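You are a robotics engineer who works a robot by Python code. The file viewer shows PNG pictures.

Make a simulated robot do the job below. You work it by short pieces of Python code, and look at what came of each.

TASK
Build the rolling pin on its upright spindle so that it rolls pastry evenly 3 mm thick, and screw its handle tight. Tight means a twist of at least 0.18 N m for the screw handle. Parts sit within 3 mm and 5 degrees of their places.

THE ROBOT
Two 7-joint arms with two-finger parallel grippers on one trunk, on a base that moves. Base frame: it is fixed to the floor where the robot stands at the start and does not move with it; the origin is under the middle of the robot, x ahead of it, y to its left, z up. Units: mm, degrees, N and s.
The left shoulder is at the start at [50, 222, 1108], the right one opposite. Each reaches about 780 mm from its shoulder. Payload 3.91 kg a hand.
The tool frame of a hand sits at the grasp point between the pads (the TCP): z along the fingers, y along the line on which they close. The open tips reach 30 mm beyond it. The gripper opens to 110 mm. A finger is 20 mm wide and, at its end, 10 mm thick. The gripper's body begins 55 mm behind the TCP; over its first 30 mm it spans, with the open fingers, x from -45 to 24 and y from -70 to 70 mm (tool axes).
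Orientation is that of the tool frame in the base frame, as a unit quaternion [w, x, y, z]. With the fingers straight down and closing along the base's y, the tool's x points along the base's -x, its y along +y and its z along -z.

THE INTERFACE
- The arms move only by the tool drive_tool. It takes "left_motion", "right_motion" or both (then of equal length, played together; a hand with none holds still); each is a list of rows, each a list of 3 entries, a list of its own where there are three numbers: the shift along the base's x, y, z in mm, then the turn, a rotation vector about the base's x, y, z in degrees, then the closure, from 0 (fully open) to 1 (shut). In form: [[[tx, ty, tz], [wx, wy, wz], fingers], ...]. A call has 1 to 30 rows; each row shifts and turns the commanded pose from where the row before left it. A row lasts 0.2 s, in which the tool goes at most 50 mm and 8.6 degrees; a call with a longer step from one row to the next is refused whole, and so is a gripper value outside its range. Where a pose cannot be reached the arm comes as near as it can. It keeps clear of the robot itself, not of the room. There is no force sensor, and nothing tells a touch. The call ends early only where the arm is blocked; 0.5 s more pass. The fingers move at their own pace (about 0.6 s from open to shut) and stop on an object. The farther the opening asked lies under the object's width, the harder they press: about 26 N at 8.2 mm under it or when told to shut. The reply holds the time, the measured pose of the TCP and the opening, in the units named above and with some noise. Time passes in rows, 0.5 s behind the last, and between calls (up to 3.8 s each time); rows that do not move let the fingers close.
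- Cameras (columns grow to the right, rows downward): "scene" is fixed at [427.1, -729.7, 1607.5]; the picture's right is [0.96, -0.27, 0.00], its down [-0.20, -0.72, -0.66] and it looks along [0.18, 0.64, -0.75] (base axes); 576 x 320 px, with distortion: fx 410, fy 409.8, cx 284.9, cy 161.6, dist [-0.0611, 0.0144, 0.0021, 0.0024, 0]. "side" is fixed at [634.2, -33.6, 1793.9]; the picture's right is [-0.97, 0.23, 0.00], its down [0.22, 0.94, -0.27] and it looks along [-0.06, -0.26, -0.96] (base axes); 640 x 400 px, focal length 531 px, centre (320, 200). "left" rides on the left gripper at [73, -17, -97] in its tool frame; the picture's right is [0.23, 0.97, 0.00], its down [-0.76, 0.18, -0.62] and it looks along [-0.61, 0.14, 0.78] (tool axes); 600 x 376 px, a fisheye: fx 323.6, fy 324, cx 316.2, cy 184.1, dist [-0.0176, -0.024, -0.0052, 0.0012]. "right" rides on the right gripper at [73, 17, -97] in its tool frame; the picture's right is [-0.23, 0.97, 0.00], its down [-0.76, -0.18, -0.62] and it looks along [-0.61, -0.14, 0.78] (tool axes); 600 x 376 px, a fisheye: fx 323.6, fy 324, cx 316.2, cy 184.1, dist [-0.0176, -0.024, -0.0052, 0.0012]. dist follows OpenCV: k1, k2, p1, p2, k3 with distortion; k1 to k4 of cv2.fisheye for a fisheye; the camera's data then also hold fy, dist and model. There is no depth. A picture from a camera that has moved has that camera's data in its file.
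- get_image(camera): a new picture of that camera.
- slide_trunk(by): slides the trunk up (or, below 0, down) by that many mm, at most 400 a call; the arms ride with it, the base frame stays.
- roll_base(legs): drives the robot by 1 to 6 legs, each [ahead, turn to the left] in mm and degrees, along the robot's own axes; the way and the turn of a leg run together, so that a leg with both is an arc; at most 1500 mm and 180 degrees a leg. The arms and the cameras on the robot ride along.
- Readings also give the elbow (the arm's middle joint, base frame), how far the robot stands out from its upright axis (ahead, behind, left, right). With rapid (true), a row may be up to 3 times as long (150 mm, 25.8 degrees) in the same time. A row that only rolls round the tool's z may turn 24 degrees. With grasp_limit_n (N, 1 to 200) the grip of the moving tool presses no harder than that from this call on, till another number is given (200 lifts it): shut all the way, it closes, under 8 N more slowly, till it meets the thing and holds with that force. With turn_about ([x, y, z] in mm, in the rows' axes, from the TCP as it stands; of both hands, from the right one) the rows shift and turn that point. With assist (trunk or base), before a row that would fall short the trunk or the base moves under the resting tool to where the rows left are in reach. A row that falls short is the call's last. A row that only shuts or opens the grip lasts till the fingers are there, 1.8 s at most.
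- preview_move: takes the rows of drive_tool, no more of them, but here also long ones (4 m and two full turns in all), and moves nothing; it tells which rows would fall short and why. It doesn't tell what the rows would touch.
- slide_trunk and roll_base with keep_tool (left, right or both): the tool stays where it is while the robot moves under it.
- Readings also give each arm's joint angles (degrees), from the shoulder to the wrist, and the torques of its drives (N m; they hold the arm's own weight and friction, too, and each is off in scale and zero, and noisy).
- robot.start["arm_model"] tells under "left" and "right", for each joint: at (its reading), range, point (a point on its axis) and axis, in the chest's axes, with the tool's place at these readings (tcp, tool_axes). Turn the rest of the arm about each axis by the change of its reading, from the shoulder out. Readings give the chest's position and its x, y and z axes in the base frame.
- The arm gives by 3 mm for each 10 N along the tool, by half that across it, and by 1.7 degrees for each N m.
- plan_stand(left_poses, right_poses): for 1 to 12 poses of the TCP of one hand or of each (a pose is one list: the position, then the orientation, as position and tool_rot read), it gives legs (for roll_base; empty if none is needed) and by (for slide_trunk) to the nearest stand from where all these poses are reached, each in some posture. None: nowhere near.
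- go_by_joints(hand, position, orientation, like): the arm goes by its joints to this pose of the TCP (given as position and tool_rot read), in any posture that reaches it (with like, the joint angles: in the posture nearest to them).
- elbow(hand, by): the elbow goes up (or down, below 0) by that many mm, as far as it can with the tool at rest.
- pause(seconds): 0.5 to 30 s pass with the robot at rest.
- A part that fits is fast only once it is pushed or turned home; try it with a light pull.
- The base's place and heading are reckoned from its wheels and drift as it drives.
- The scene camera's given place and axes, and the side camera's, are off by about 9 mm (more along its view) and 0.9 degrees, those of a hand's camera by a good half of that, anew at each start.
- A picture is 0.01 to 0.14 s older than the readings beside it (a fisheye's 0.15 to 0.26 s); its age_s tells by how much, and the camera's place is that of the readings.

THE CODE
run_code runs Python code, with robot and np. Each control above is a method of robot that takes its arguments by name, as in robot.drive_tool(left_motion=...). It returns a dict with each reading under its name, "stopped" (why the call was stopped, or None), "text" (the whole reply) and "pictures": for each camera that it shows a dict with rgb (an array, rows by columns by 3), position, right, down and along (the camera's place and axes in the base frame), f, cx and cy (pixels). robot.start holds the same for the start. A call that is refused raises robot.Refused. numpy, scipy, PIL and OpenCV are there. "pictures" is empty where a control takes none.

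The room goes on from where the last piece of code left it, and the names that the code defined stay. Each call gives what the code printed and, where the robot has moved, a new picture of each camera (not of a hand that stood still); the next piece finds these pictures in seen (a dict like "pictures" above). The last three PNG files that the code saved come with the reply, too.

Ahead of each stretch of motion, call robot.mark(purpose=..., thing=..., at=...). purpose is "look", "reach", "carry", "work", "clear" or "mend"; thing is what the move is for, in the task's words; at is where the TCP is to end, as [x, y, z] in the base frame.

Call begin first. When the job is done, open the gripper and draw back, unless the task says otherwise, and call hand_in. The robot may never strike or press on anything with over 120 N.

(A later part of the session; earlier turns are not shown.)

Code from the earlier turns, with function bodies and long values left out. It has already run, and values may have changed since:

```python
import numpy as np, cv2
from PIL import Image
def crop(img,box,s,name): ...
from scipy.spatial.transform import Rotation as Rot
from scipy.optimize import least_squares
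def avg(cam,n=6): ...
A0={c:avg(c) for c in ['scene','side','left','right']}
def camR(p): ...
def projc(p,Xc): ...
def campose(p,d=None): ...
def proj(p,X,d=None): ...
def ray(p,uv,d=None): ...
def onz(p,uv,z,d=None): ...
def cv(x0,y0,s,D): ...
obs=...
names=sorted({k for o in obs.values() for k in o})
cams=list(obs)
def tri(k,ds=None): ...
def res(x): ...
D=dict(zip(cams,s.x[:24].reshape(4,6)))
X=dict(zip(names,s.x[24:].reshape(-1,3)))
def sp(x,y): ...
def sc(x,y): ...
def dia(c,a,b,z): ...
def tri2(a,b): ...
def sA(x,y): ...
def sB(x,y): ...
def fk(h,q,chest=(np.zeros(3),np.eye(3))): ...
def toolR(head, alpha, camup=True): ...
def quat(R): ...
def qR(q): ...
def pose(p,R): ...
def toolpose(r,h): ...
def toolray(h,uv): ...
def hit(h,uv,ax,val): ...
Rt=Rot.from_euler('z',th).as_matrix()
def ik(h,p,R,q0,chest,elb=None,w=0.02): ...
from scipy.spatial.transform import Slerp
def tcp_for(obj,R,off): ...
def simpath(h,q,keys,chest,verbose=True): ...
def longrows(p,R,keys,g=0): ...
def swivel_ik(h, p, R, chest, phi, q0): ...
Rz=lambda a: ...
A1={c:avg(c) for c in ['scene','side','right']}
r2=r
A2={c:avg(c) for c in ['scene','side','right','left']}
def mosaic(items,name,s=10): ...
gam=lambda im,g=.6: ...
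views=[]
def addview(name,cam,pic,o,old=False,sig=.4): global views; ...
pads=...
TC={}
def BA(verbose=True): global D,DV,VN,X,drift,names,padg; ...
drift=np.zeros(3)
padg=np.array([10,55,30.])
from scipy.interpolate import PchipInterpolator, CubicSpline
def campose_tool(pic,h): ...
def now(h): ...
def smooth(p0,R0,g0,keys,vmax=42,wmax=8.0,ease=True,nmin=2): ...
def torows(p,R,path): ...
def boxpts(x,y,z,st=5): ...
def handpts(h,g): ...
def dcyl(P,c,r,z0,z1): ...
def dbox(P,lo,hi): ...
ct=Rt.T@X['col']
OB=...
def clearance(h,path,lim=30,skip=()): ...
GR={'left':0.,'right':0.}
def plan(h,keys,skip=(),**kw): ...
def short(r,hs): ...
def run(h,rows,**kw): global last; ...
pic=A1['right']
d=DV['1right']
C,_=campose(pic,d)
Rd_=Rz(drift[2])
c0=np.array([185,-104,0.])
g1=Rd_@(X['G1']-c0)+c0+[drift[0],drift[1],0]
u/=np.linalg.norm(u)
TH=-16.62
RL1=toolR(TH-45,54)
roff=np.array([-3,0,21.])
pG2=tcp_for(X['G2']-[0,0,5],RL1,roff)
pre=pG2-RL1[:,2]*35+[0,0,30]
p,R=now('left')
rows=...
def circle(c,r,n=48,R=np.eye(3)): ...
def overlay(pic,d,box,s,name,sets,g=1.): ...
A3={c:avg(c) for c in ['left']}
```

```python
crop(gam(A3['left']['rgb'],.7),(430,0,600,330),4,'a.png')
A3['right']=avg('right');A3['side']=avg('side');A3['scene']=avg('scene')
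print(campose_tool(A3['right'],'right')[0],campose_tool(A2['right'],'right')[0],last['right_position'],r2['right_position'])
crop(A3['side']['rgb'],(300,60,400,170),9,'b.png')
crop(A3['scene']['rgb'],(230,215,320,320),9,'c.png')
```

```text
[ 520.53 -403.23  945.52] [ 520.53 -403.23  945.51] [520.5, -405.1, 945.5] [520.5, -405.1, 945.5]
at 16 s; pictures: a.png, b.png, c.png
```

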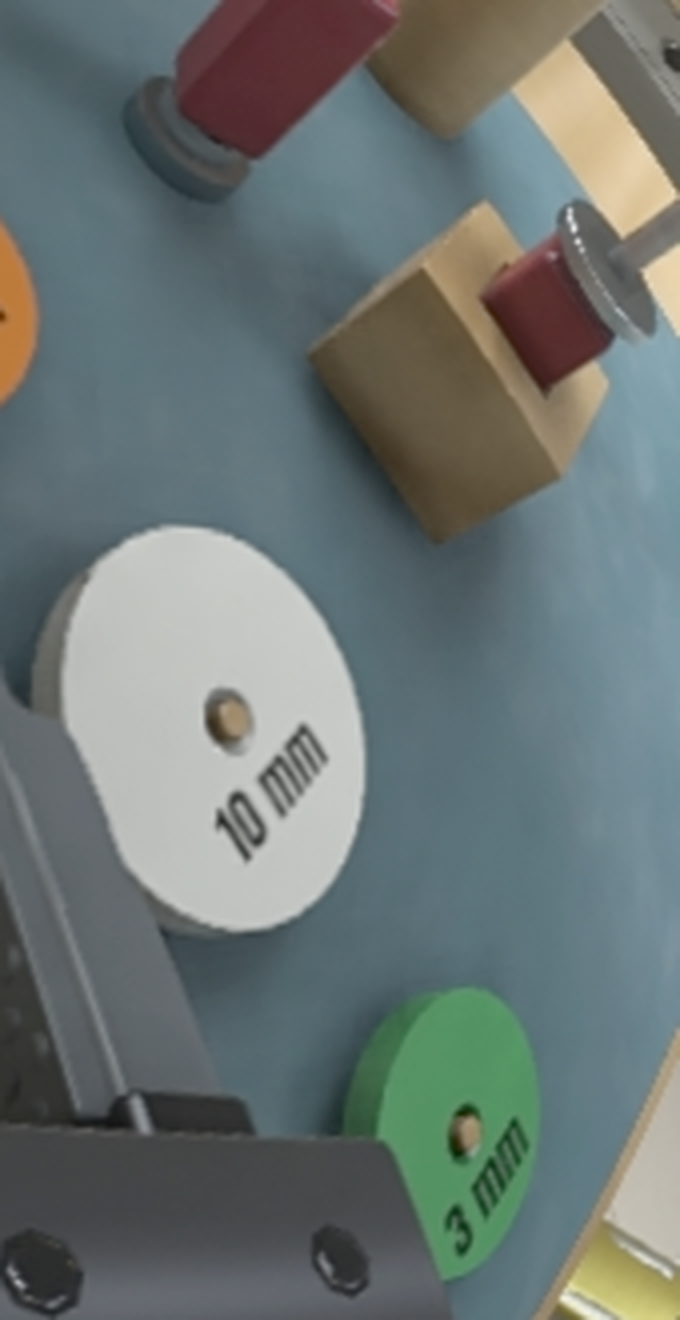

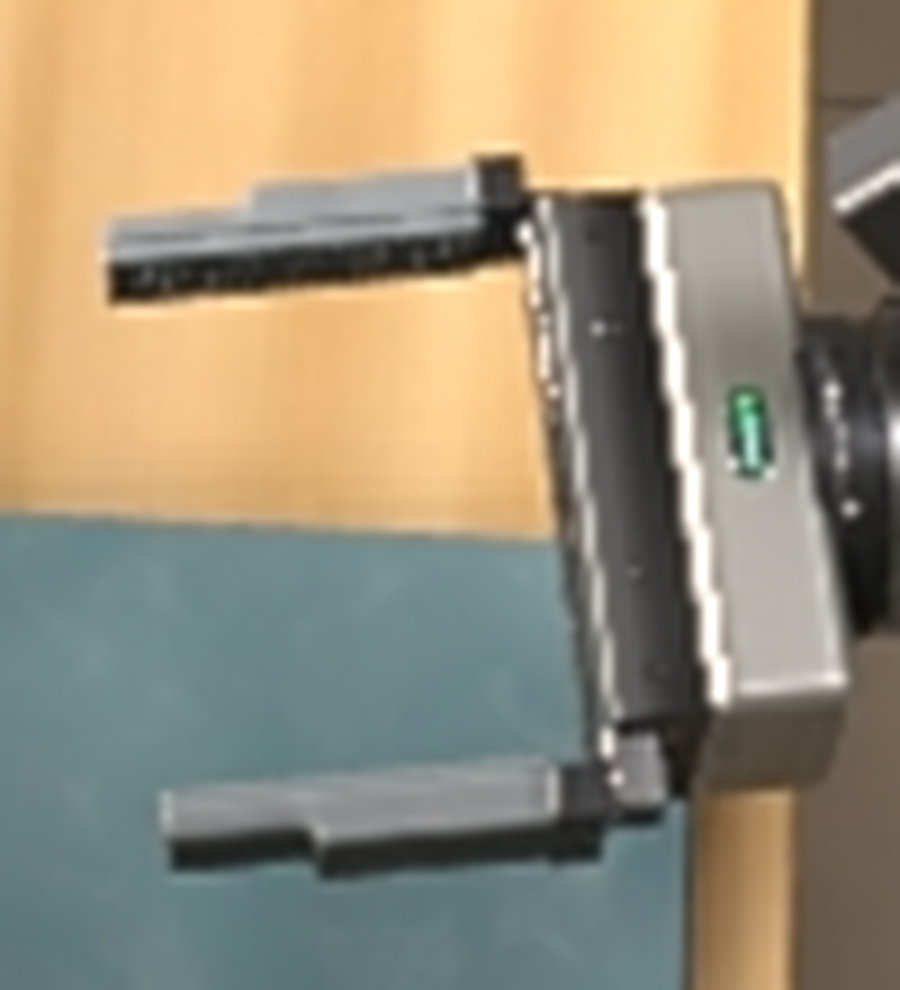

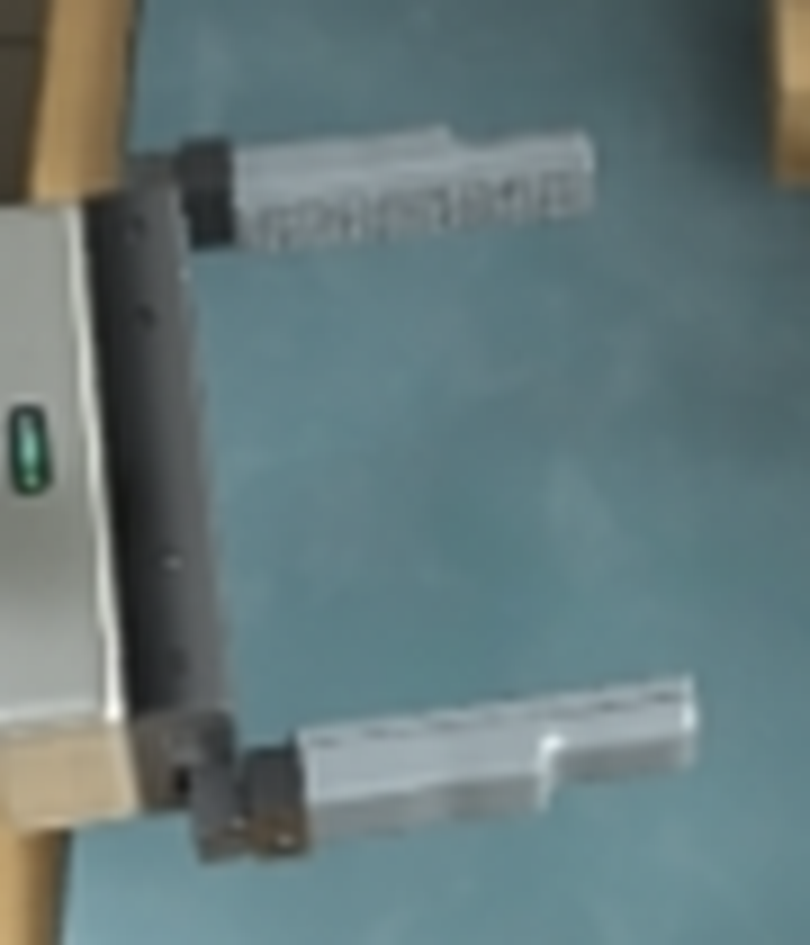

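```python
import inspect
o=cv(130,20,4,dict(G2=(641,450),O1=(1077,184),O2=(1059,1008),mFL=(32,255)));o.update(cv(430,0,4,dict(W1=(229,719),G1=(465,1133),col=(616,267))))
addview('3left','left',A3['left'],o)
def cp(x0,y0,s,x,y): return np.array([x0+x/s-.5,y0+y/s-.5])
pads={h:[(a,b,55,uv) for (a,b),uv in pads[h]] for h in pads}
pads['left']+=[(1,-1,40.5,cp(130,20,4,311,303)),(-1,-1,40.5,cp(130,20,4,301,462)),(1,1,40.5,cp(130,20,4,1074,459)),(-1,1,40.5,cp(130,20,4,1016,595))]
pr,Rr_=campose_tool(A3['right'],'right');tp=lambda *a:pr+Rr_@np.array(a,float)
fixedpts=[('side',tp(10,55,30),cp(300,60,9,107,262)),('side',tp(-10,55,30),cp(300,60,9,112,303)),('side',tp(10,-55,30),cp(300,60,9,161,788)),
('scene',tp(10,-55,30),cp(230,215,9,590,168)),('scene',tp(-10,-55,30),cp(230,215,9,592,213)),('scene',tp(10,55,30),cp(230,215,9,694,676))]
def BA(verbose=True,pn=(.5,.08)):
    global D,X,drift,padg,VN,names,DV,toold
    names=sorted(X)
    hv=[v for v in views if v['cam'] in('left','right')]
    def unpack(x):
        D=dict(zip(cams,x[:24].reshape(4,6)));dr=x[24:27];pg=x[27:30];n=30+6*len(hv)
        vn={v['name']:x[30+6*i:36+6*i] for i,v in enumerate(hv)}
        return D,dr,pg,vn,dict(zip(names,x[n:].reshape(-1,3)))
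    def mk(dr):
        Rd=Rz(dr[2]);c0=np.array([185,-104,0.]);return lambda P:(np.atleast_2d(P)-c0)@Rd.T+c0+[dr[0],dr[1],0]
    def f(x,show=False):
        D,dr,pg,vn,X=unpack(x);r=[];toold=mk(dr)
        for v in views:
            ks=list(v['obs'])
            d=D[v['cam']]+vn.get(v['name'],0)
            if ks:
                P=np.array([X[k] for k in ks])
                e=proj(v['pic'],toold(P) if v['old'] else P,d)-np.array([v['obs'][k] for k in ks]);r+=list(e.ravel()/v['sig'])
                if show:print(v['name'],' '.join(f'{k}({a[0]:.1f},{a[1]:.1f})' for k,a in zip(ks,e)),vn.get(v['name'],''))
            for fn in v.get('fns',[]):
                e=fn(v['pic'],d,X);r+=list(e)
                if show:print('   fn',np.round(e,1))
        for c,P,uv in fixedpts:
            e=proj(A0[c],toold(P),D[c])[0]-uv;r+=list(e/.5)
            if show:print('fixed',c,e)
        for h in pads:
            e=proj(TC[h],[[a*pg[0],b*(w+pg[1]-55),pg[2]] for a,b,w,_ in pads[h]],D[h])-np.array([u[3] for u in pads[h]]);r+=list(e.ravel()/.5)
            if show:print('pads',h,e.ravel())
        r+=list((pg-[10,55,30])/[.7,.3,.7])
        for c in cams:
            s=1 if c in('side','scene') else .8
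            r+=list(D[c][:3]/(np.array([4.5,4.5,7])*s))+list(D[c][3:]/(.55*s))
        r+=list(dr/[6,6,.7])
        for k in vn:r+=list(vn[k]/np.repeat(pn,3))
        for g in (['O1','W1','G1','G2','O2','W2'],['mFR','mNR','mNL','mFL']):
            z=np.array([X[k][2] for k in g]);r+=list((z-z.mean())/.2)
        r+=list((X['tip'][:2]-X['col'][:2])/.7)
        for k in names:r+=list((X[k]-Xp[k])/100)
        return np.array(r)
    Xp={k:X[k].copy() for k in names}
    x0=np.r_[np.array([D[c] for c in cams]).ravel(),drift,padg,np.zeros(6*len(hv)),np.array([X[k] for k in names]).ravel()]
    s=least_squares(f,x0,loss='soft_l1',f_scale=2)
    D,drift,padg,VN,X=unpack(s.x);toold=mk(drift)
    DV={v['name']:D[v['cam']]+VN.get(v['name'],0) for v in views}
    if verbose:f(s.x,True)
    sd=np.sqrt(np.diag(np.linalg.inv(s.jac.T@s.jac)))[30+6*len(hv):].reshape(-1,3)
    print('cost',s.cost,'drift',drift,'pad',padg);print(D)
    for k,a in zip(names,sd):print(k,X[k],a)
BA()
print('G2 by this view alone',onz(A3['left'],cp(130,20,4,641,450),X['G2'][2],D['left']))
```

```text
0side O1(0.2,0.2) W1(0.0,-0.2) G1(-0.0,0.3) G2(0.5,-0.1) O2(-0.0,-0.2) W2(-0.1,0.1) mFR(-0.2,-0.4) mNR(-0.1,0.0) mNL(-0.1,0.1) mFL(-0.3,0.2) bar(0.1,0.5) tip(-0.1,-0.1) col(0.3,-0.2) han(-0.1,-0.2) 
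0scene W2(0.0,0.0) O2(0.2,0.1) G2(0.2,-0.1) G1(0.1,0.2) W1(-0.3,-0.1) O1(0.2,0.1) mNL(-0.0,-0.3) mFL(-0.5,-0.1) bar(0.2,0.1) tip(-0.2,0.0) col(-0.0,-0.1) han(0.1,0.1) 
0left G1(-0.1,-0.2) W2(0.3,0.0) W1(0.1,0.4) O2(0.2,-0.1) O1(0.4,0.4) G2(0.3,0.0) mNR(-0.6,0.1) mNL(-0.2,-0.1) bar(-1.9,-0.8) [ 0.37  0.03 -0.29  0.03 -0.04  0.02]
0right G1(-0.2,-0.1) W2(0.1,0.2) mNR(0.2,-0.3) mNL(0.1,0.1) col(-0.0,-0.0) [ 0.18 -0.06 -0.07 -0.02 -0.04 -0.07]
1right G2(-0.1,-0.0) O1(-0.1,-0.3) O2(0.0,-0.0) W2(0.6,0.4) G1(0.2,0.1) mFL(-0.2,-0.6) mNL(0.0,0.1) col(-0.2,-0.3) [ 0.55 -0.41 -0.11 -0.11 -0.07  0.17]
2left G1(0.0,-0.2) W2(0.1,-0.2) W1(-0.2,0.1) O2(-0.3,-0.1) G2(-0.1,0.0) col(0.5,0.3) mFL(-0.4,-0.3) bar(0.2,0.3) [0.15 0.31 0.25 0.02 0.04 0.12]
2right G2(-0.3,0.5) O1(-0.0,-0.1) O2(0.1,0.1) W1(-0.2,0.1) W2(-0.4,-0.2) G1(-0.2,-0.2) mFL(0.5,-0.4) mNL(0.0,0.2) col(1.4,0.1) han(-0.2,0.1) mFR(-0.2,0.4) [ 0.07  0.48  0.11  0.13  0.04 -0.05]
3left G2(-0.0,-0.3) O1(0.4,-0.1) O2(-0.1,0.1) mFL(0.1,0.2) W1(-0.0,-0.0) G1(-0.3,0.0) col(0.2,0.3) [ 0.37  0.19  0.06 -0.   -0.04 -0.15]
fixed side [ 0.13 -0.2 ]
fixed side [-0.26  0.56]
fixed side [ 0.12 -0.49]
fixed scene [ 0.37 -0.26]
fixed scene [-0.06  0.35]
fixed scene [-0.59 -0.19]
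pads right [-0.08 -0.43 -0.26  0.44  0.2   1.35 -0.33 -1.33]
pads left [-0.39  0.24  0.14 -0.03 -0.06  0.04  0.05  0.74  0.05 -0.15  0.32 -0.25 -0.04 -1.13 -0.45  0.12]
cost 68.21657243566871 drift [-1.87 -3.36 -0.4 ] pad [ 9.68 55.37 29.34]
{'side': array([ 4.92, -0.41, -4.61, -0.32, -0.1 , -0.02]), 'scene': array([-0.86,  2.4 , -2.64,  0.29, -0.37, -0.45]), 'left': array([ 7.19,  0.56, 10.5 ,  0.48,  0.19,  0.02]), 'right': array([  1.67,   2.79, -11.53,  -0.06,   0.04,   0.3 ])}
G1 [ 592.52 -109.92  830.78] [0.53 0.51 0.62]
G2 [809.5  -75.14 830.68] [0.57 0.59 0.65]
O1 [ 784.03 -165.71  830.55] [0.53 0.57 0.64]
O2 [714.76 -47.15 830.78] [0.53 0.57 0.64]
W1 [ 688.11 -138.12  830.65] [0.5  0.52 0.63]
W2 [618.92 -18.77 830.71] [0.62 0.64 0.64]
bar [ 688.44 -423.8  1012.87] [0.62 0.59 0.87]
col [ 659.73 -269.87  890.96] [0.47 0.45 0.61]
han [ 743.53 -283.62  889.88] [0.71 0.58 0.79]
mFL [921.62 -45.04 810.14] [0.86 0.7  0.78]
mFR [ 778.82 -543.46  810.17] [1.08 0.87 0.78]
mNL [560.09  60.08 810.15] [0.75 0.76 0.76]
mNR [ 415.68 -436.48  810.11] [0.77 0.82 0.79]
tip [ 659.93 -269.77 1122.03] [0.62 0.65 1.37]
G2 by this view alone [809.91 -74.72 830.68]
at 16 s; pictures: none, as the robot has not moved
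```

```python
pG2=tcp_for([809.8,-74.9,825.9],RL1,roff)
rows=plan('left',[(pG2+[0,0,22]-RL1[:,2]*4,RL1,.3),(pG2,RL1,.33)],vmax=22)
rows+=[[[0,0,0],[0,0,0],1.0]]
robot.mark(purpose="reach",thing="first 3 mm ring",at=[float(a) for a in pG2])
run('left',rows,grasp_limit_n=20);print(pG2)
A4={c:avg(c) for c in ['left']}
overlay(A4['left'],D['left'],(180,50,440,280),5,'a.png',[circle(X['G2'],29),circle(X['G2'],5.5,16)],g=.7)
```

```text
5 rows; clearance {'G2': (7.5, 'f1', 4), 'mat': (4.8, 'f2', 4), 'O2': (12.5, 'f3', 4), 'O1': (23.5, 'f1', 4)}
every row is in reach
left read [801.7, -61.9, 840.1] width 57.0 q [77.3, 74.7, -105.3, 95.8, -57.8, 11.7, -44.1] tq [10.68, 3.63, 5.22, 0.91, 0.12, -0.46, -0.05] elbow [557.0, 264.3, 1085.9]
   cam-tcp [802.68 -61.63 840.02] x [0.271, -0.519, 0.811] z [0.385, -0.713, -0.585]
chest [185.4, -104.1, 1111.4] clock 18.8 stopped None
[802.56 -61.5  840.67]
at 19 s; pictures: scene, left, side, a.png
```

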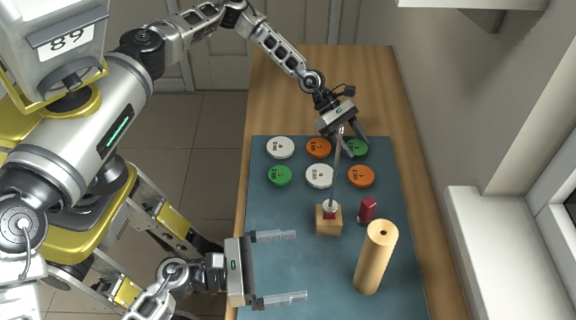

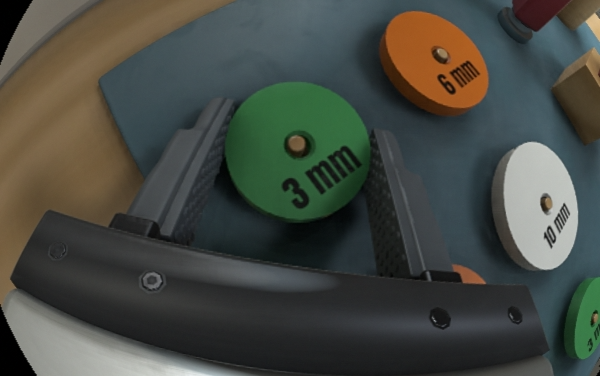

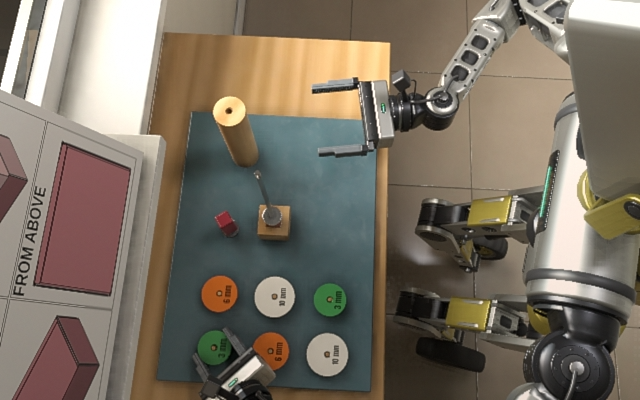

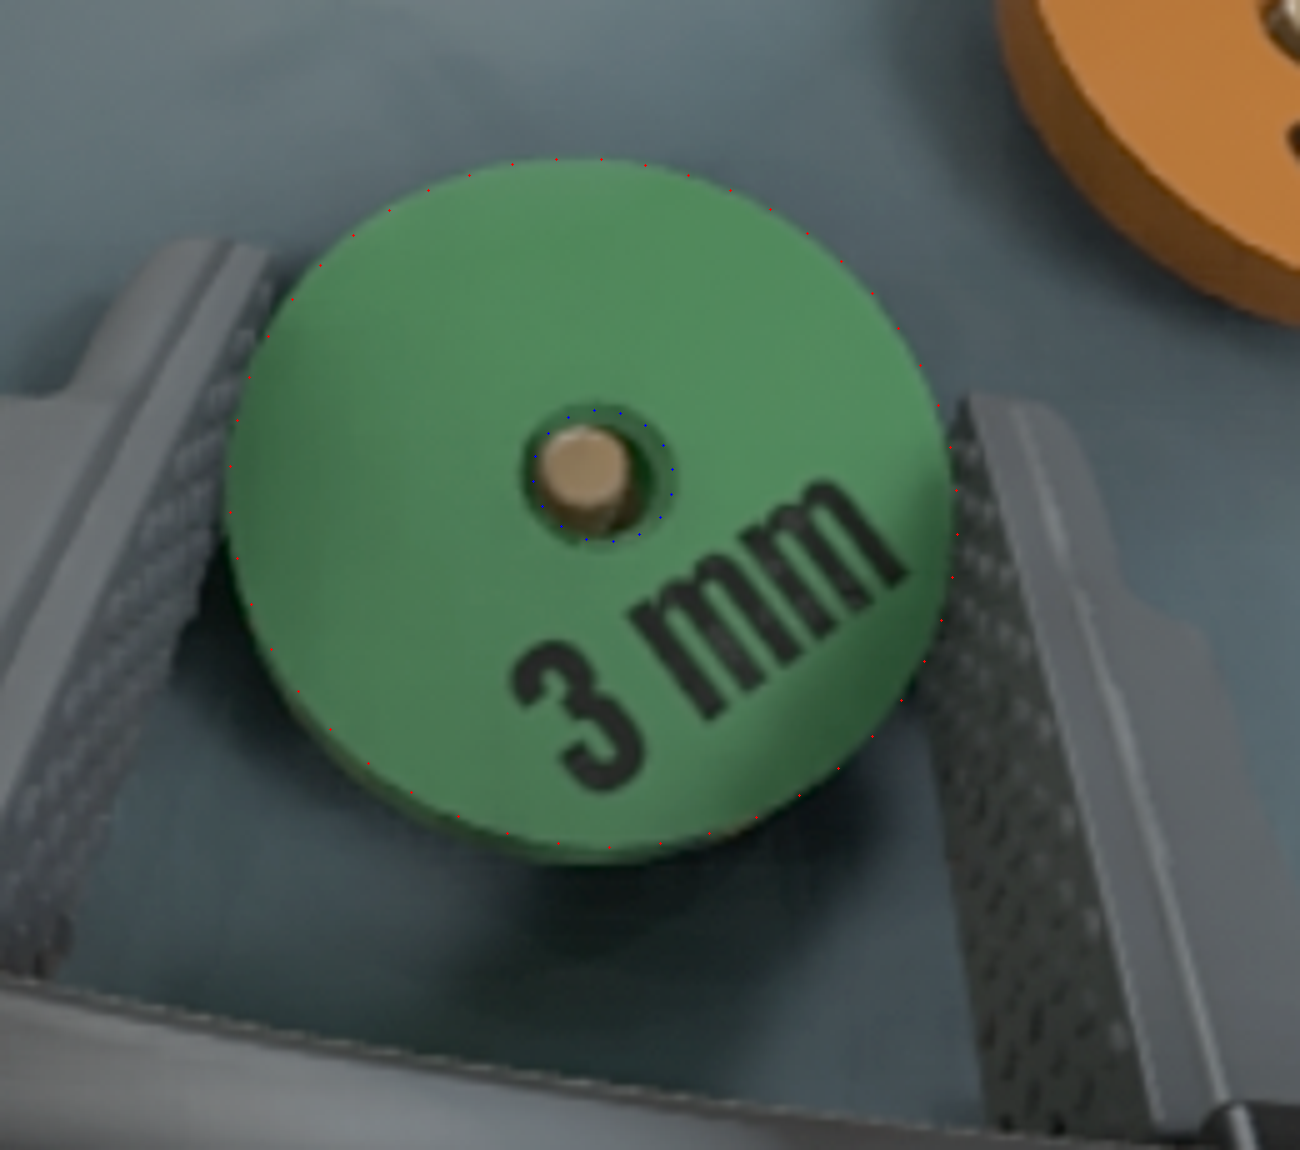

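```python
addview('4left','left',A4['left'],dict(G2=cp(180,50,5,599,475)))
p,R=now('left');ringtop=onz(A4['left'],cp(180,50,5,599,475),X['G2'][2],D['left']);ringT=R.T@(ringtop-p);upT=R.T@[0,0,1.];print(ringtop,ringT,upT)
RL2=Rz(10)@R;hd=np.array([np.cos(np.radians(TH-35)),np.sin(np.radians(TH-35)),0])
goal=X['tip']+[0,0,24]
stop1=tcp_for(goal-hd*42,RL2,ringT)
rows=plan('left',[(p+[0,0,14],R,1),(p+[0,0,45],R,1),(stop1+[25,60,-55],Rz(7)@R,1),(stop1,RL2,1)],skip=('G2',),vmax=40)
for a in rows[:4]:print(np.round(a[0],1))
robot.mark(purpose="carry",thing="first 3 mm ring",at=[float(a) for a in tcp_for(X['col']+[0,0,10],RL2,ringT)])
run('left',rows)
A5={c:avg(c) for c in ['left','scene','side','right']}
p,R=now('left')
overlay(A5['left'],D['left'],(190,10,430,240),5,'a.png',[circle(p+R@ringT,29),circle(p+R@ringT,6.2,16),circle(X['tip'],4,16),circle(X['col'],17)],g=.7)
```

```text
[809.8  -74.92 830.68] [ 1.25  0.04 17.7 ] [ 0.81 -0.01 -0.59]
13 rows; clearance {'mat': (21.0, 'f1', 0)}
every row is in reach
[ 0.   0.  16.9]
[-0.2 -0.1 33.8]
[-9.  -4.3 35.6]
[-18.   -9.1  31.1]
left read [623.8, -224.7, 1158.0] width 57.0 q [130.2, 50.6, -98.2, 126.1, -102.1, 63.3, 62.4] tq [11.21, -2.37, 5.02, -2.37, -0.54, -0.26, -0.05] elbow [583.3, 175.1, 1241.1]
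   cam-tcp [ 623.53 -225.16 1157.53] x [0.362, -0.462, 0.81] z [0.504, -0.634, -0.586]
chest [185.5, -106.0, 1110.1] clock 21.9 stopped None
at 22 s; pictures: scene, right, left, side, a.png
```

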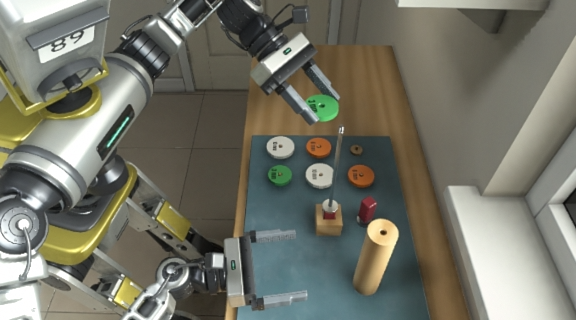

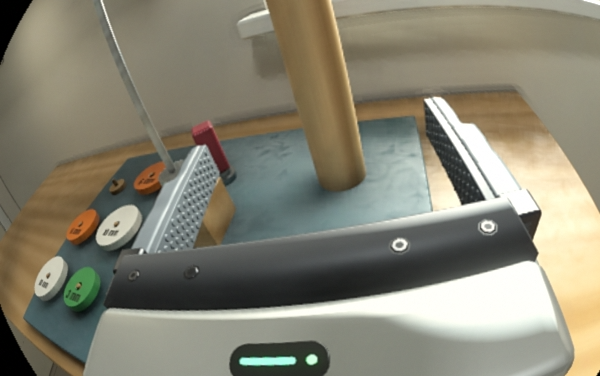

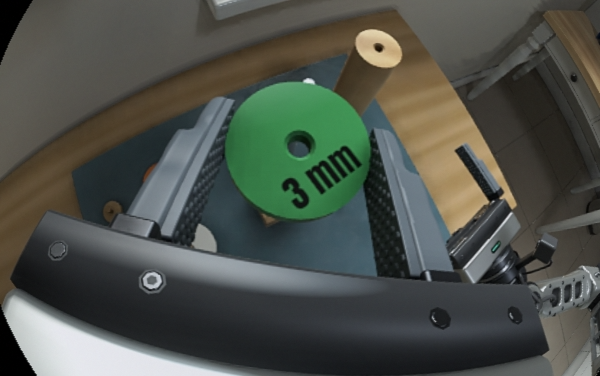

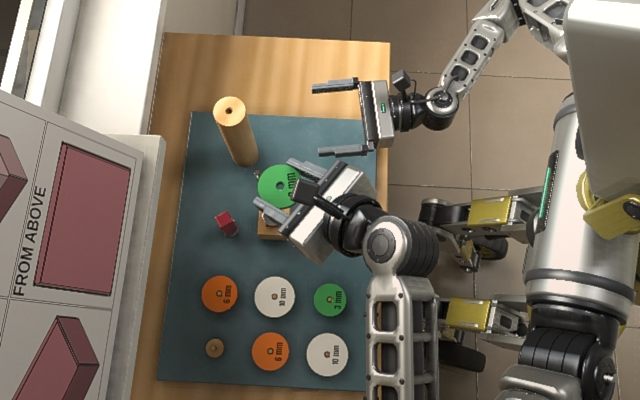

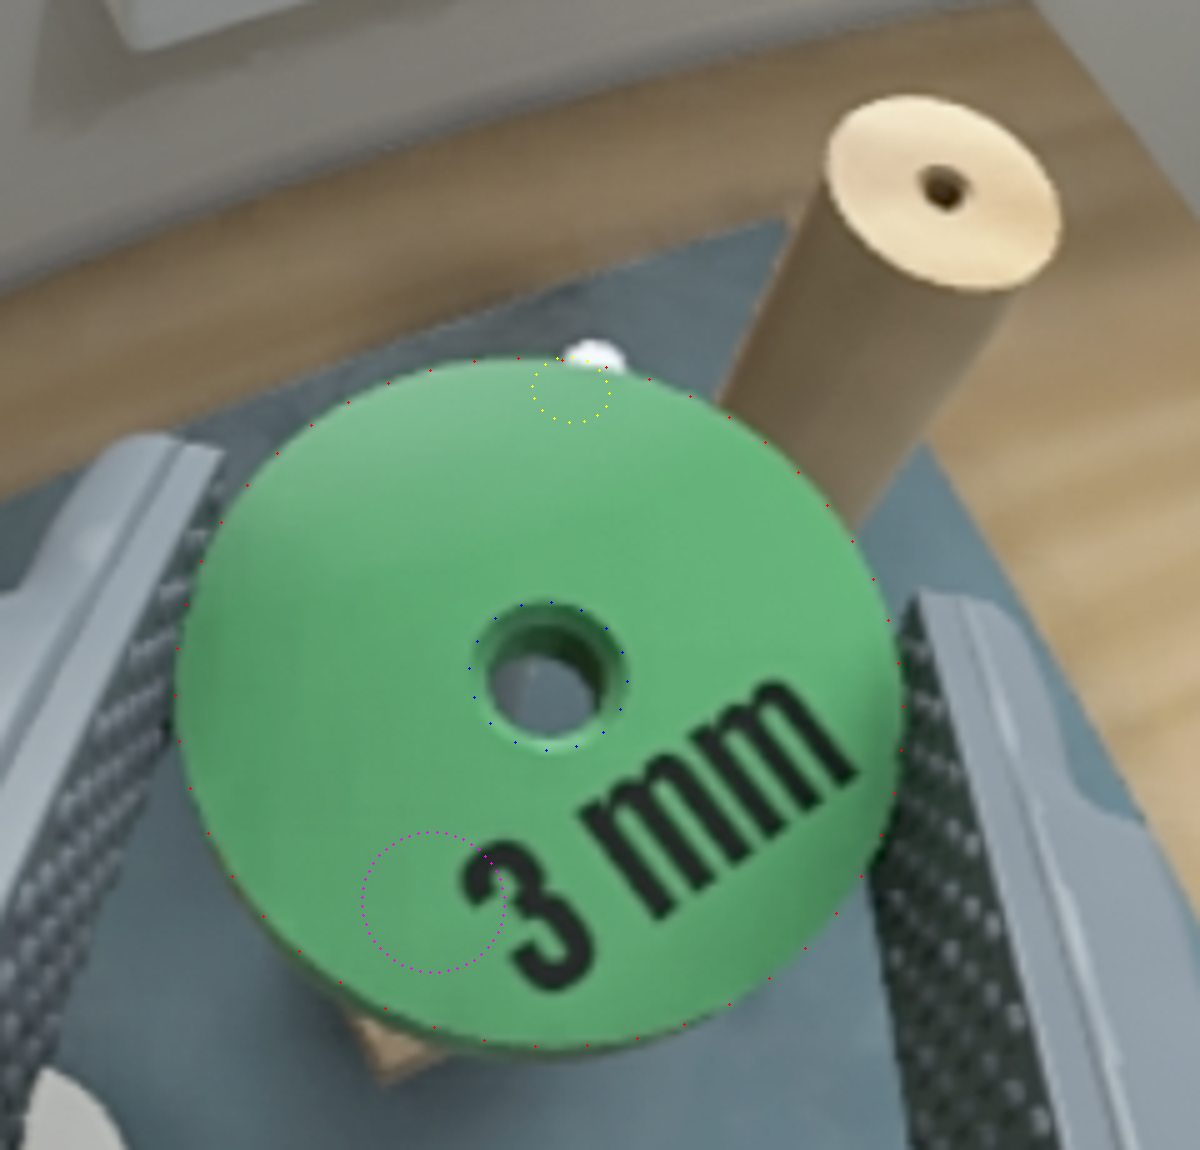

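```python
ringW=p+R@ringT
overlay(A5['side'],D['side'],(245,155,310,220),16,'a.png',[toold(circle(ringW,29)),toold(circle(ringW,6.2,16)),toold(circle(X['tip'],4,16))],g=.8)
overlay(A5['scene'],D['scene'],(295,85,360,150),16,'b.png',[toold(circle(ringW,29)),toold(circle(ringW,6.2,16)),toold(circle(X['tip'],4,16))],g=.8)
crop(A5['left']['rgb'],(290,65,330,95),25,'c.png')
print(proj(A5['left'],[X['bar'],X['mFR'],X['tip']],D['left']),cp(190,10,5,944,188),cp(190,10,5,787,216))
```

```text
[[377.3   48.03]
 [344.6   53.32]
 [303.73  87.49]] [378.3  47.1] [346.9  52.7]
at 22 s; pictures: a.png, b.png, c.png
```

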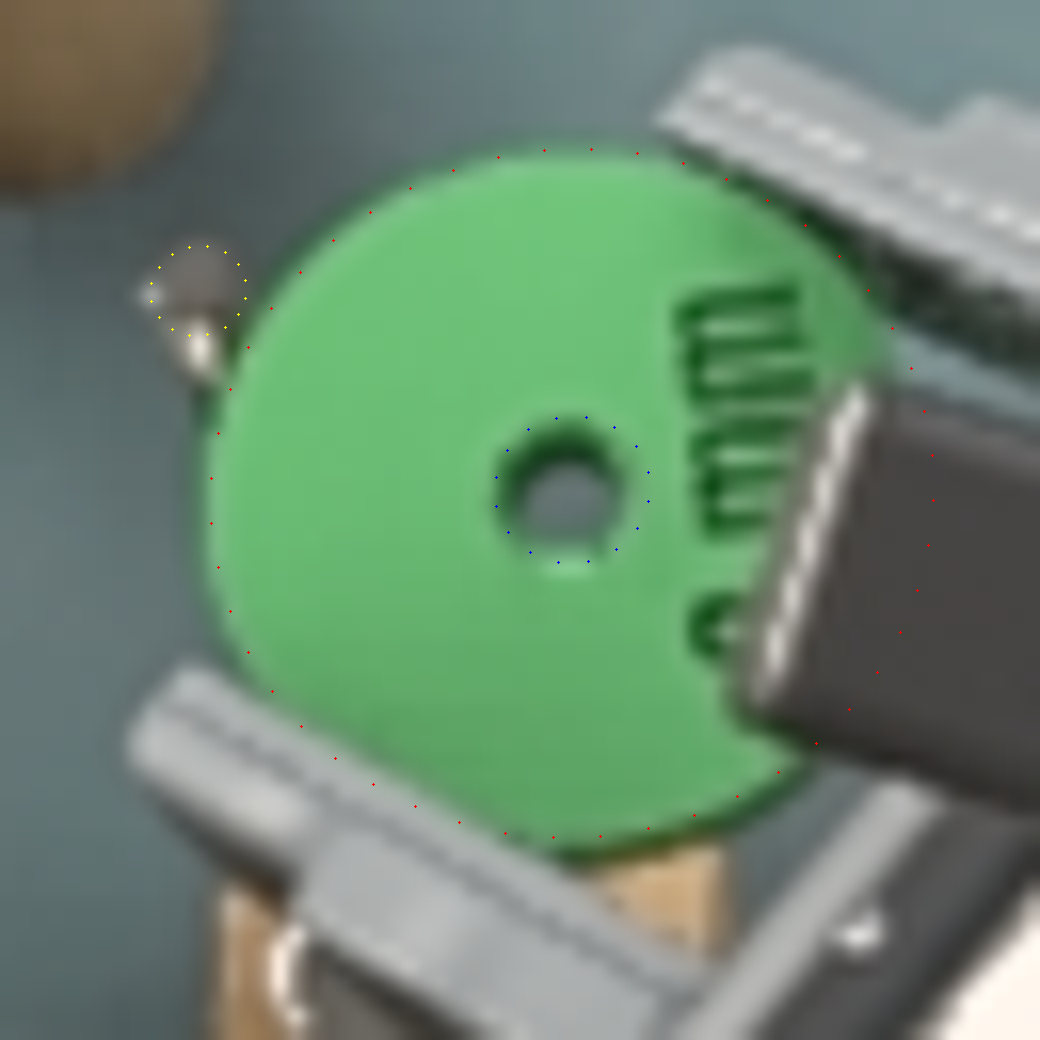

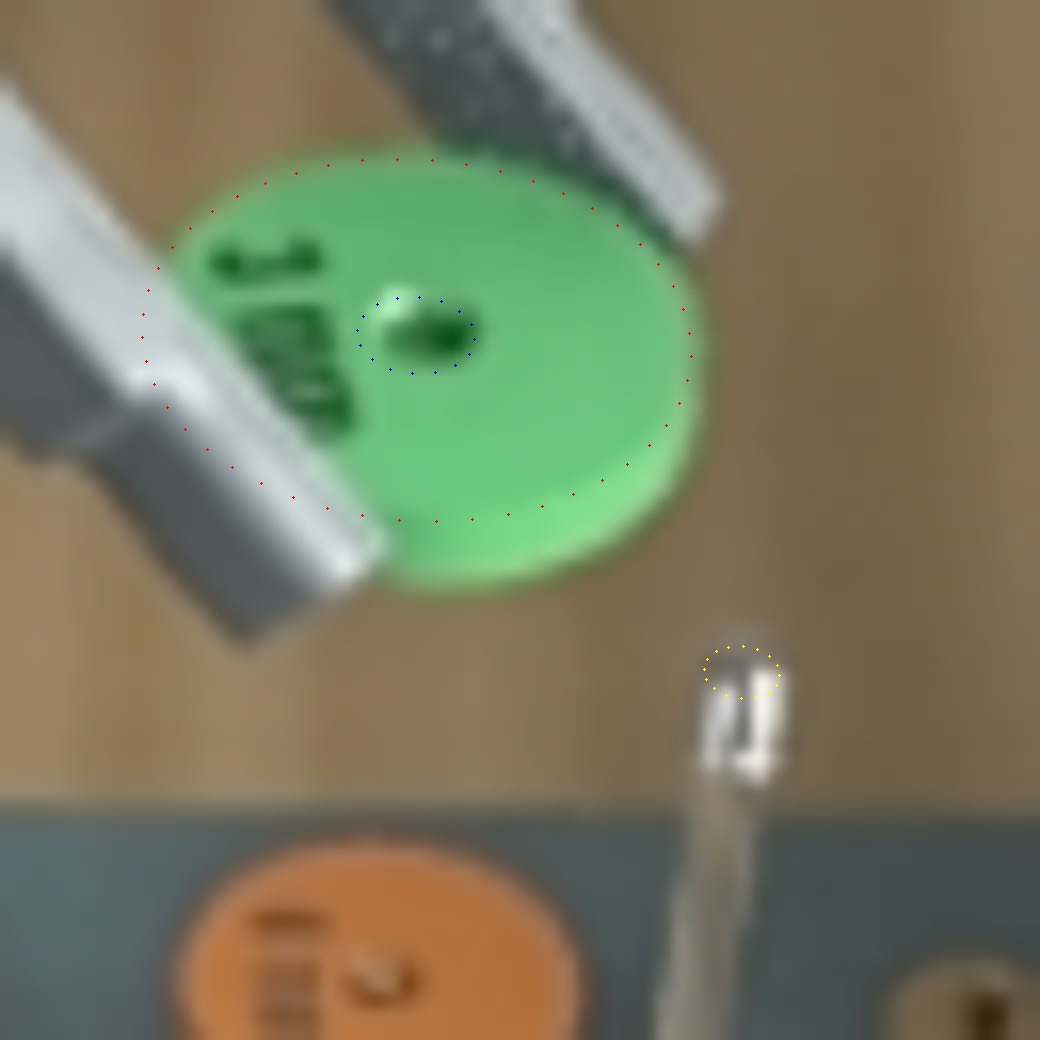

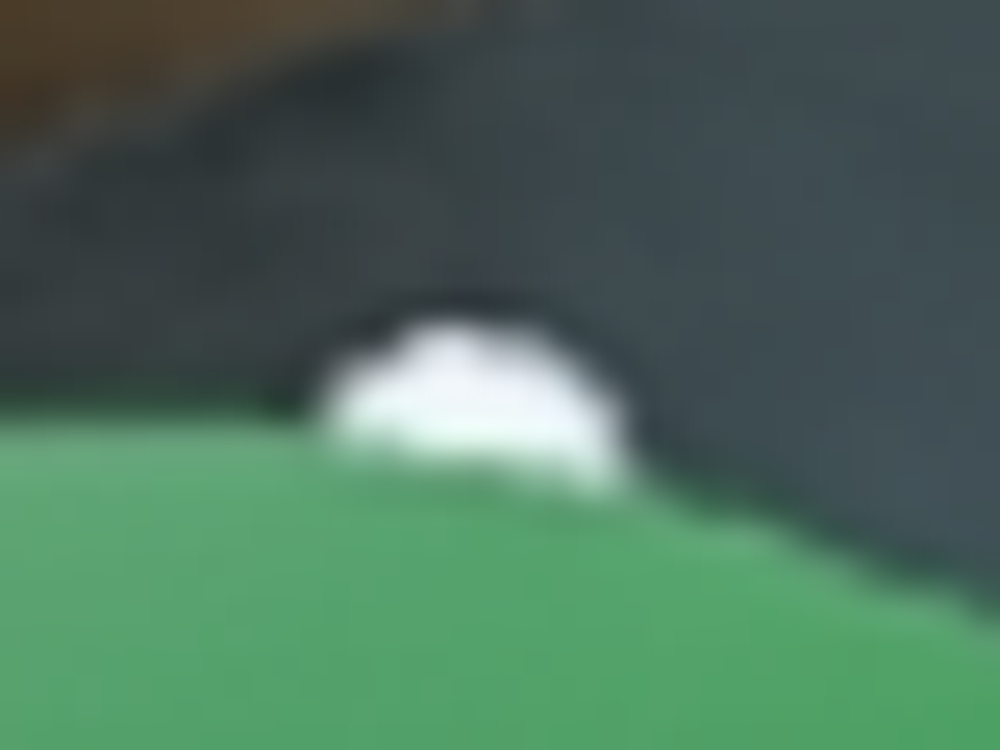

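```python
obs['side']['tip']=cp(245,155,16,197,281);obs['scene']['tip']=cp(295,85,16,745,652)
addview('5left','left',A5['left'],dict(tip=cp(290,65,25,470,470),bar=cp(190,10,5,944,188),mFR=cp(190,10,5,787,216)))
fixedpts+=[('side',ringW,cp(245,155,16,564,494)),('scene',ringW,cp(295,85,16,425,329))]
BA(pn=(.6,.12))
print('tip by the hand view',onz(A5['left'],cp(290,65,25,470,470),X['tip'][2],D['left']))
```

```text
0side O1(0.2,0.2) W1(0.0,-0.2) G1(-0.0,0.3) G2(0.4,-0.0) O2(-0.0,-0.1) W2(-0.1,0.0) mFR(0.0,-0.6) mNR(-0.0,-0.0) mNL(-0.1,0.1) mFL(-0.3,0.2) bar(-0.2,0.8) tip(-0.0,-0.3) col(0.3,-0.1) han(-0.1,-0.2) 
0scene W2(-0.0,-0.0) O2(0.2,0.1) G2(0.2,-0.1) G1(0.0,0.1) W1(-0.3,-0.1) O1(0.2,0.2) mNL(-0.1,-0.4) mFL(-0.4,-0.0) bar(0.4,-0.0) tip(-0.1,-0.0) col(-0.1,-0.1) han(0.1,0.2) 
0left G1(-0.0,-0.2) W2(0.3,0.0) W1(0.1,0.4) O2(0.2,-0.1) O1(0.4,0.3) G2(0.3,-0.0) mNR(-0.5,0.1) mNL(-0.2,-0.0) bar(-1.6,-0.7) [ 0.42 -0.01 -0.32  0.04 -0.08  0.02]
0right G1(-0.3,-0.1) W2(0.1,0.1) mNR(0.2,-0.2) mNL(0.1,0.1) col(-0.0,0.0) [ 0.2  -0.04 -0.02 -0.02 -0.06 -0.1 ]
1right G2(-0.1,0.1) O1(-0.0,-0.1) O2(0.0,0.0) W2(0.6,0.3) G1(0.1,0.1) mFL(-0.1,-0.5) mNL(-0.0,-0.1) col(-0.2,-0.2) [ 0.62 -0.35 -0.01 -0.14 -0.12  0.24]
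2left G1(0.0,-0.2) W2(0.2,-0.2) W1(-0.2,0.1) O2(-0.3,-0.0) G2(-0.0,0.1) col(0.3,0.1) mFL(-0.4,-0.1) bar(0.3,0.2) [0.37 0.27 0.25 0.01 0.02 0.16]
2right G2(-0.3,0.5) O1(-0.1,-0.2) O2(0.1,0.1) W1(-0.3,0.1) W2(-0.3,-0.2) G1(-0.2,-0.2) mFL(0.4,-0.5) mNL(0.1,0.3) col(1.2,0.0) han(-0.2,0.1) mFR(-0.0,0.3) [ 0.31  0.46 -0.    0.16  0.03 -0.07]
3left G2(-0.1,-0.3) O1(0.3,-0.1) O2(-0.1,0.1) mFL(0.1,0.3) W1(-0.0,-0.1) G1(-0.3,-0.1) col(0.3,0.2) [ 0.4   0.16  0.02 -0.03 -0.1  -0.21]
4left G2(0.1,-0.0) [ 0.4  -0.05  0.02 -0.   -0.03 -0.  ]
5left tip(-0.1,0.0) bar(0.3,0.1) mFR(-0.5,0.0) [-0.54  0.37  0.03  0.08  0.14  0.03]
fixed side [ 0.01 -0.15]
fixed side [-0.37  0.6 ]
fixed side [ 0.   -0.37]
fixed scene [ 0.4  -0.32]
fixed scene [-0.05  0.29]
fixed scene [-0.59 -0.22]
fixed side [0.26 0.08]
fixed scene [-0.37  0.27]
pads right [-0.1  -0.42 -0.26  0.45  0.2   1.25 -0.3  -1.4 ]
pads left [-0.38  0.24  0.17 -0.05 -0.04  0.06  0.07  0.76  0.05 -0.15  0.34 -0.26 -0.05 -1.12 -0.46  0.13]
cost 66.95721135432964 drift [-1.42 -3.26 -0.4 ] pad [ 9.68 55.35 29.32]
{'side': array([ 5.27, -1.4 , -4.33, -0.26, -0.06, -0.03]), 'scene': array([-0.93,  2.46, -2.05,  0.29, -0.4 , -0.39]), 'left': array([ 7.38,  0.49, 10.51,  0.51,  0.26,  0.04]), 'right': array([  1.76,   2.81, -11.46,  -0.07,   0.07,   0.28])}
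G1 [ 592.39 -110.06  830.81] [0.51 0.48 0.63]
G2 [809.42 -75.29 830.72] [0.49 0.53 0.65]
O1 [ 783.89 -165.88  830.61] [0.5  0.54 0.65]
O2 [714.64 -47.3  830.82] [0.5  0.53 0.64]
W1 [ 687.97 -138.27  830.69] [0.47 0.49 0.64]
W2 [618.77 -18.97 830.74] [0.59 0.61 0.65]
bar [ 688.63 -423.63 1012.82] [0.53 0.57 0.78]
col [ 659.49 -270.01  891.06] [0.43 0.42 0.63]
han [ 743.34 -283.83  889.82] [0.69 0.57 0.8 ]
mFL [921.51 -45.25 810.22] [0.83 0.67 0.79]
mFR [ 778.08 -543.71  810.26] [0.9  0.87 0.78]
mNL [559.93  59.89 810.22] [0.72 0.73 0.77]
mNR [ 415.44 -436.42  810.19] [0.77 0.83 0.79]
tip [ 659.25 -270.2  1125.44] [0.42 0.47 0.89]
tip by the hand view [ 659.14 -271.51 1125.44]
at 22 s; pictures: none, as the robot has not moved
```

```python
p,R=now('left');ax=np.array([659.2,-271.1,0])
k=lambda z,dx=0:tcp_for(ax+[0,0,z]-hd*dx,R,ringT)
rows=plan('left',[(k(1145,12),R,1),(k(1142),R,1),(k(1139),R,1)],skip=('G2',),vmax=20)
rows+=[[[0,0,-4.],[0,0,0],1.],[[0,0,-4.],[0,0,0],1.],[[0,0,-2.],[0,0,0],1.]]
for a in rows:print(np.round(a[0],1))
run('left',rows)
A6={c:avg(c,3) for c in ['left','scene','side']}
p,R=now('left');print(p+R@ringT)
overlay(A6['left'],D['left'],(190,50,430,280),5,'a.png',[circle(p+R@ringT,29),circle(p+R@ringT,6.2,16),circle(X['tip'],3.3,16),circle(X['col'],17)],g=.7)
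```

```text
4 rows; clearance {'spindle': (-0.3, 'f2', 3)}
every row is in reach
[ 5.4 -7.2 -0.4]
[ 10.9 -14.2  -2.2]
[  8.1 -10.3  -2. ]
[ 1.9 -2.4 -4.7]
[ 0.  0. -4.]
[ 0.  0. -4.]
[ 0.  0. -2.]
left read [650.3, -259.9, 1137.4] width 57.0 q [125.9, 45.1, -101.3, 119.5, -107.5, 59.0, 62.9] tq [12.4, -1.67, 4.79, -1.83, -0.45, -0.34, -0.05] elbow [596.5, 145.2, 1233.2]
   cam-tcp [ 651.09 -259.59 1136.48] x [0.361, -0.461, 0.811] z [0.504, -0.635, -0.585]
chest [185.2, -103.5, 1107.4] clock 23.5 stopped None
[ 660.42 -271.43 1127.13]
at 24 s; pictures: scene, right, left, side, a.png
```

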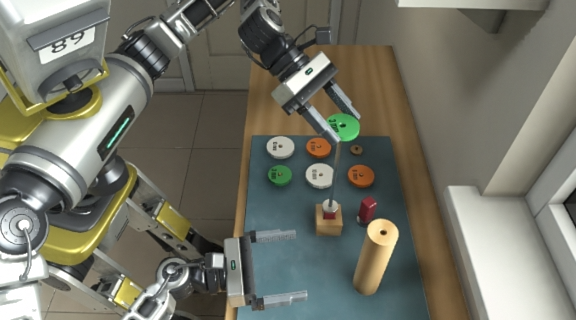

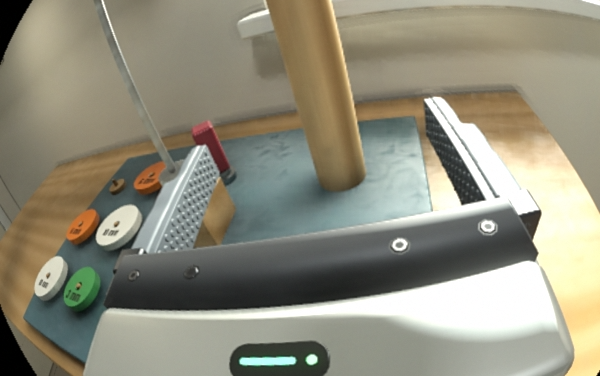

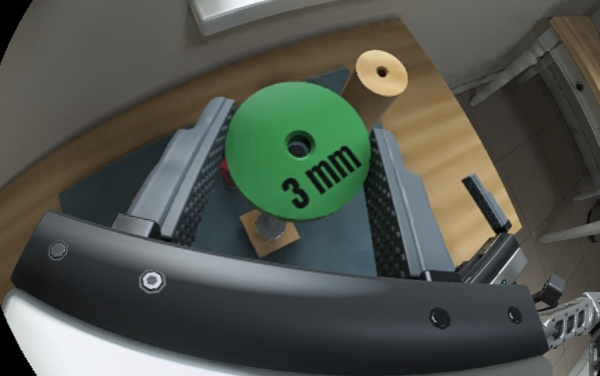

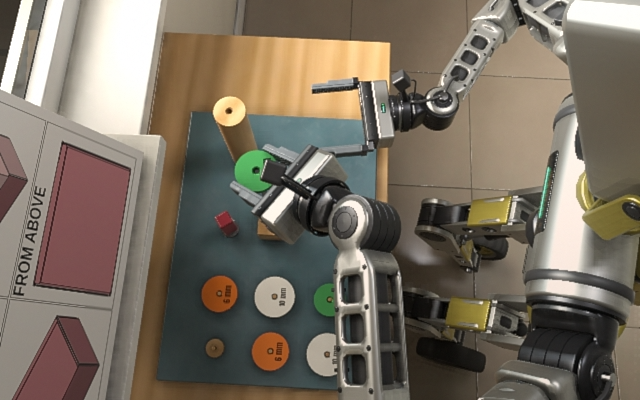

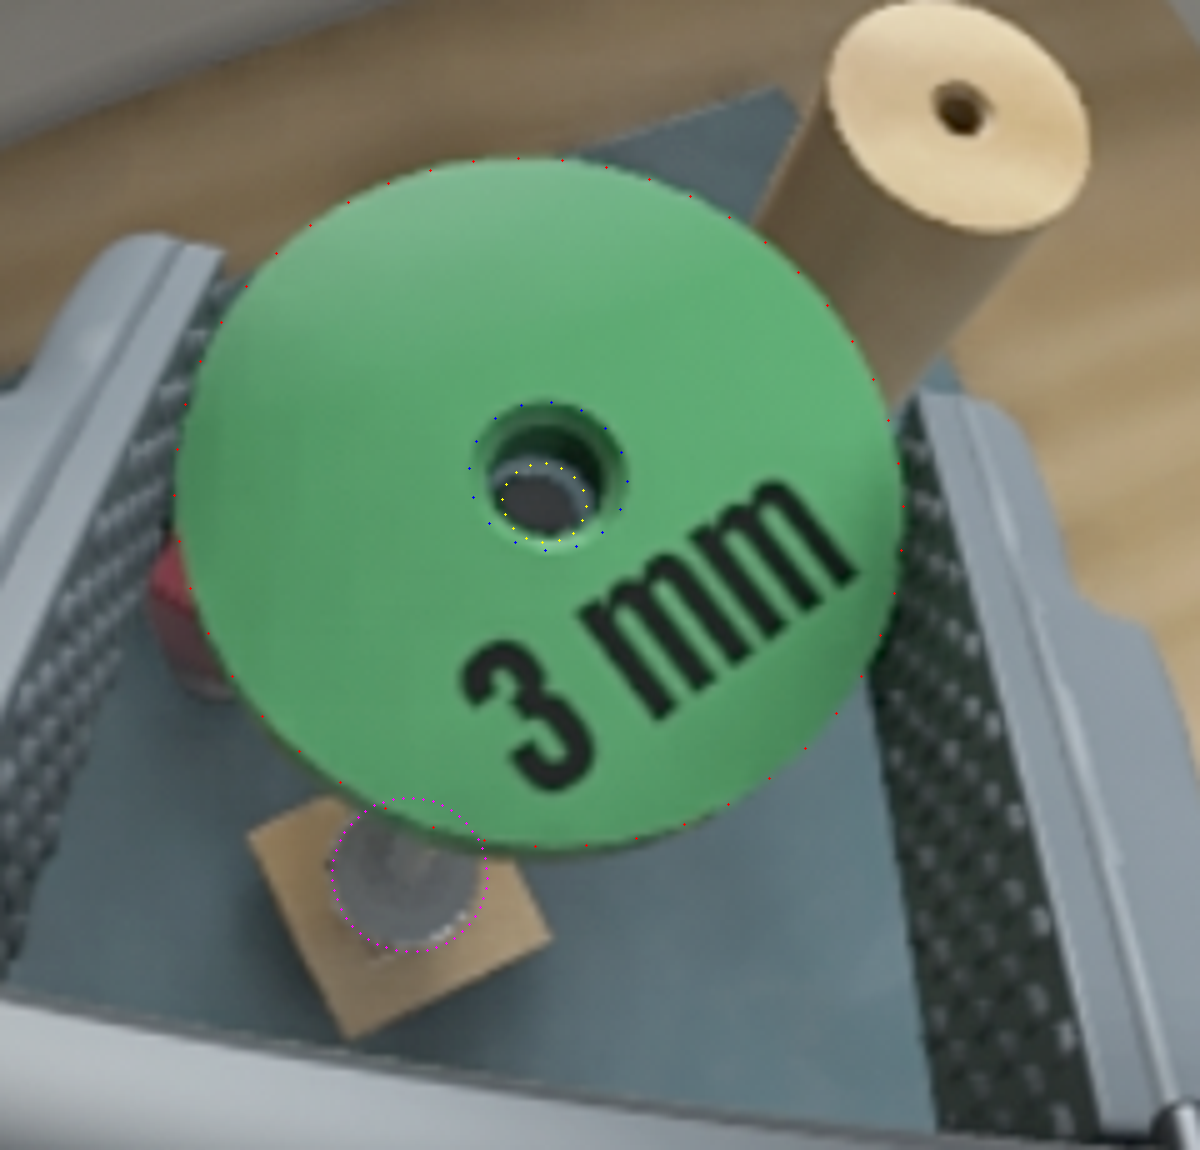

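```python
addview('6left','left',A6['left'],dict(bar=cp(190,50,5,962,110),mFR=cp(190,50,5,778,87),col=cp(190,50,5,407,874)))
dz=901.3-1127.5
path=smooth(p,R,1,[(p+[0,0.3,dz+3],R,1)],vmax=30)+[(p+[0,.3,dz],R,1)]
print(clearance('left',[(a,b,.48) for a,b,c in path],lim=40,skip=('G2',)))
rows=torows(p,R,path);print([round(a[0][2],1) for a in rows],robot.preview_move(left_motion=rows)['text'])
run('left',rows)
A7={c:avg(c,3) for c in ['left','scene','side','right']}
p,R=now('left');print(p+R@ringT)
overlay(A7['left'],D['left'],(130,0,480,300),4,'a.png',[circle(p+R@ringT,29),circle(p+R@ringT,6.2,16),circle(X['han'],17,16)],g=.7)
crop(A7['right']['rgb'],(110,110,260,220),8,'b.png')
crop(A7['scene']['rgb'],(295,170,385,245),12,'c.png')
```

```text
{'spindle': (24.0, 'f1', 10), 'collar': (10.5, 'f1', 10), 'block': (23.5, 'f1', 10), 'han': (34.0, 'f2', 10)}
[-12.1, -24.3, -26.7, -26.7, -26.7, -26.7, -26.7, -26.7, -17.8, -8.9, -3.0] every row is in reach
left read [649.3, -260.1, 909.5] width 57.0 q [95.1, 43.9, -113.9, 124.4, -157.8, 54.4, 88.2] tq [11.71, 0.14, 4.24, 1.0, -0.3, -0.14, -0.05] elbow [630.6, 120.3, 1116.9]
   cam-tcp [ 648.99 -259.52  911.  ] x [0.36, -0.46, 0.811] z [0.505, -0.635, -0.585]
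chest [185.3, -104.3, 1106.2] clock 26.1 stopped None
[ 658.36 -271.34  901.67]
at 26 s; pictures: scene, right, left, side, a.png, b.png, c.png
```

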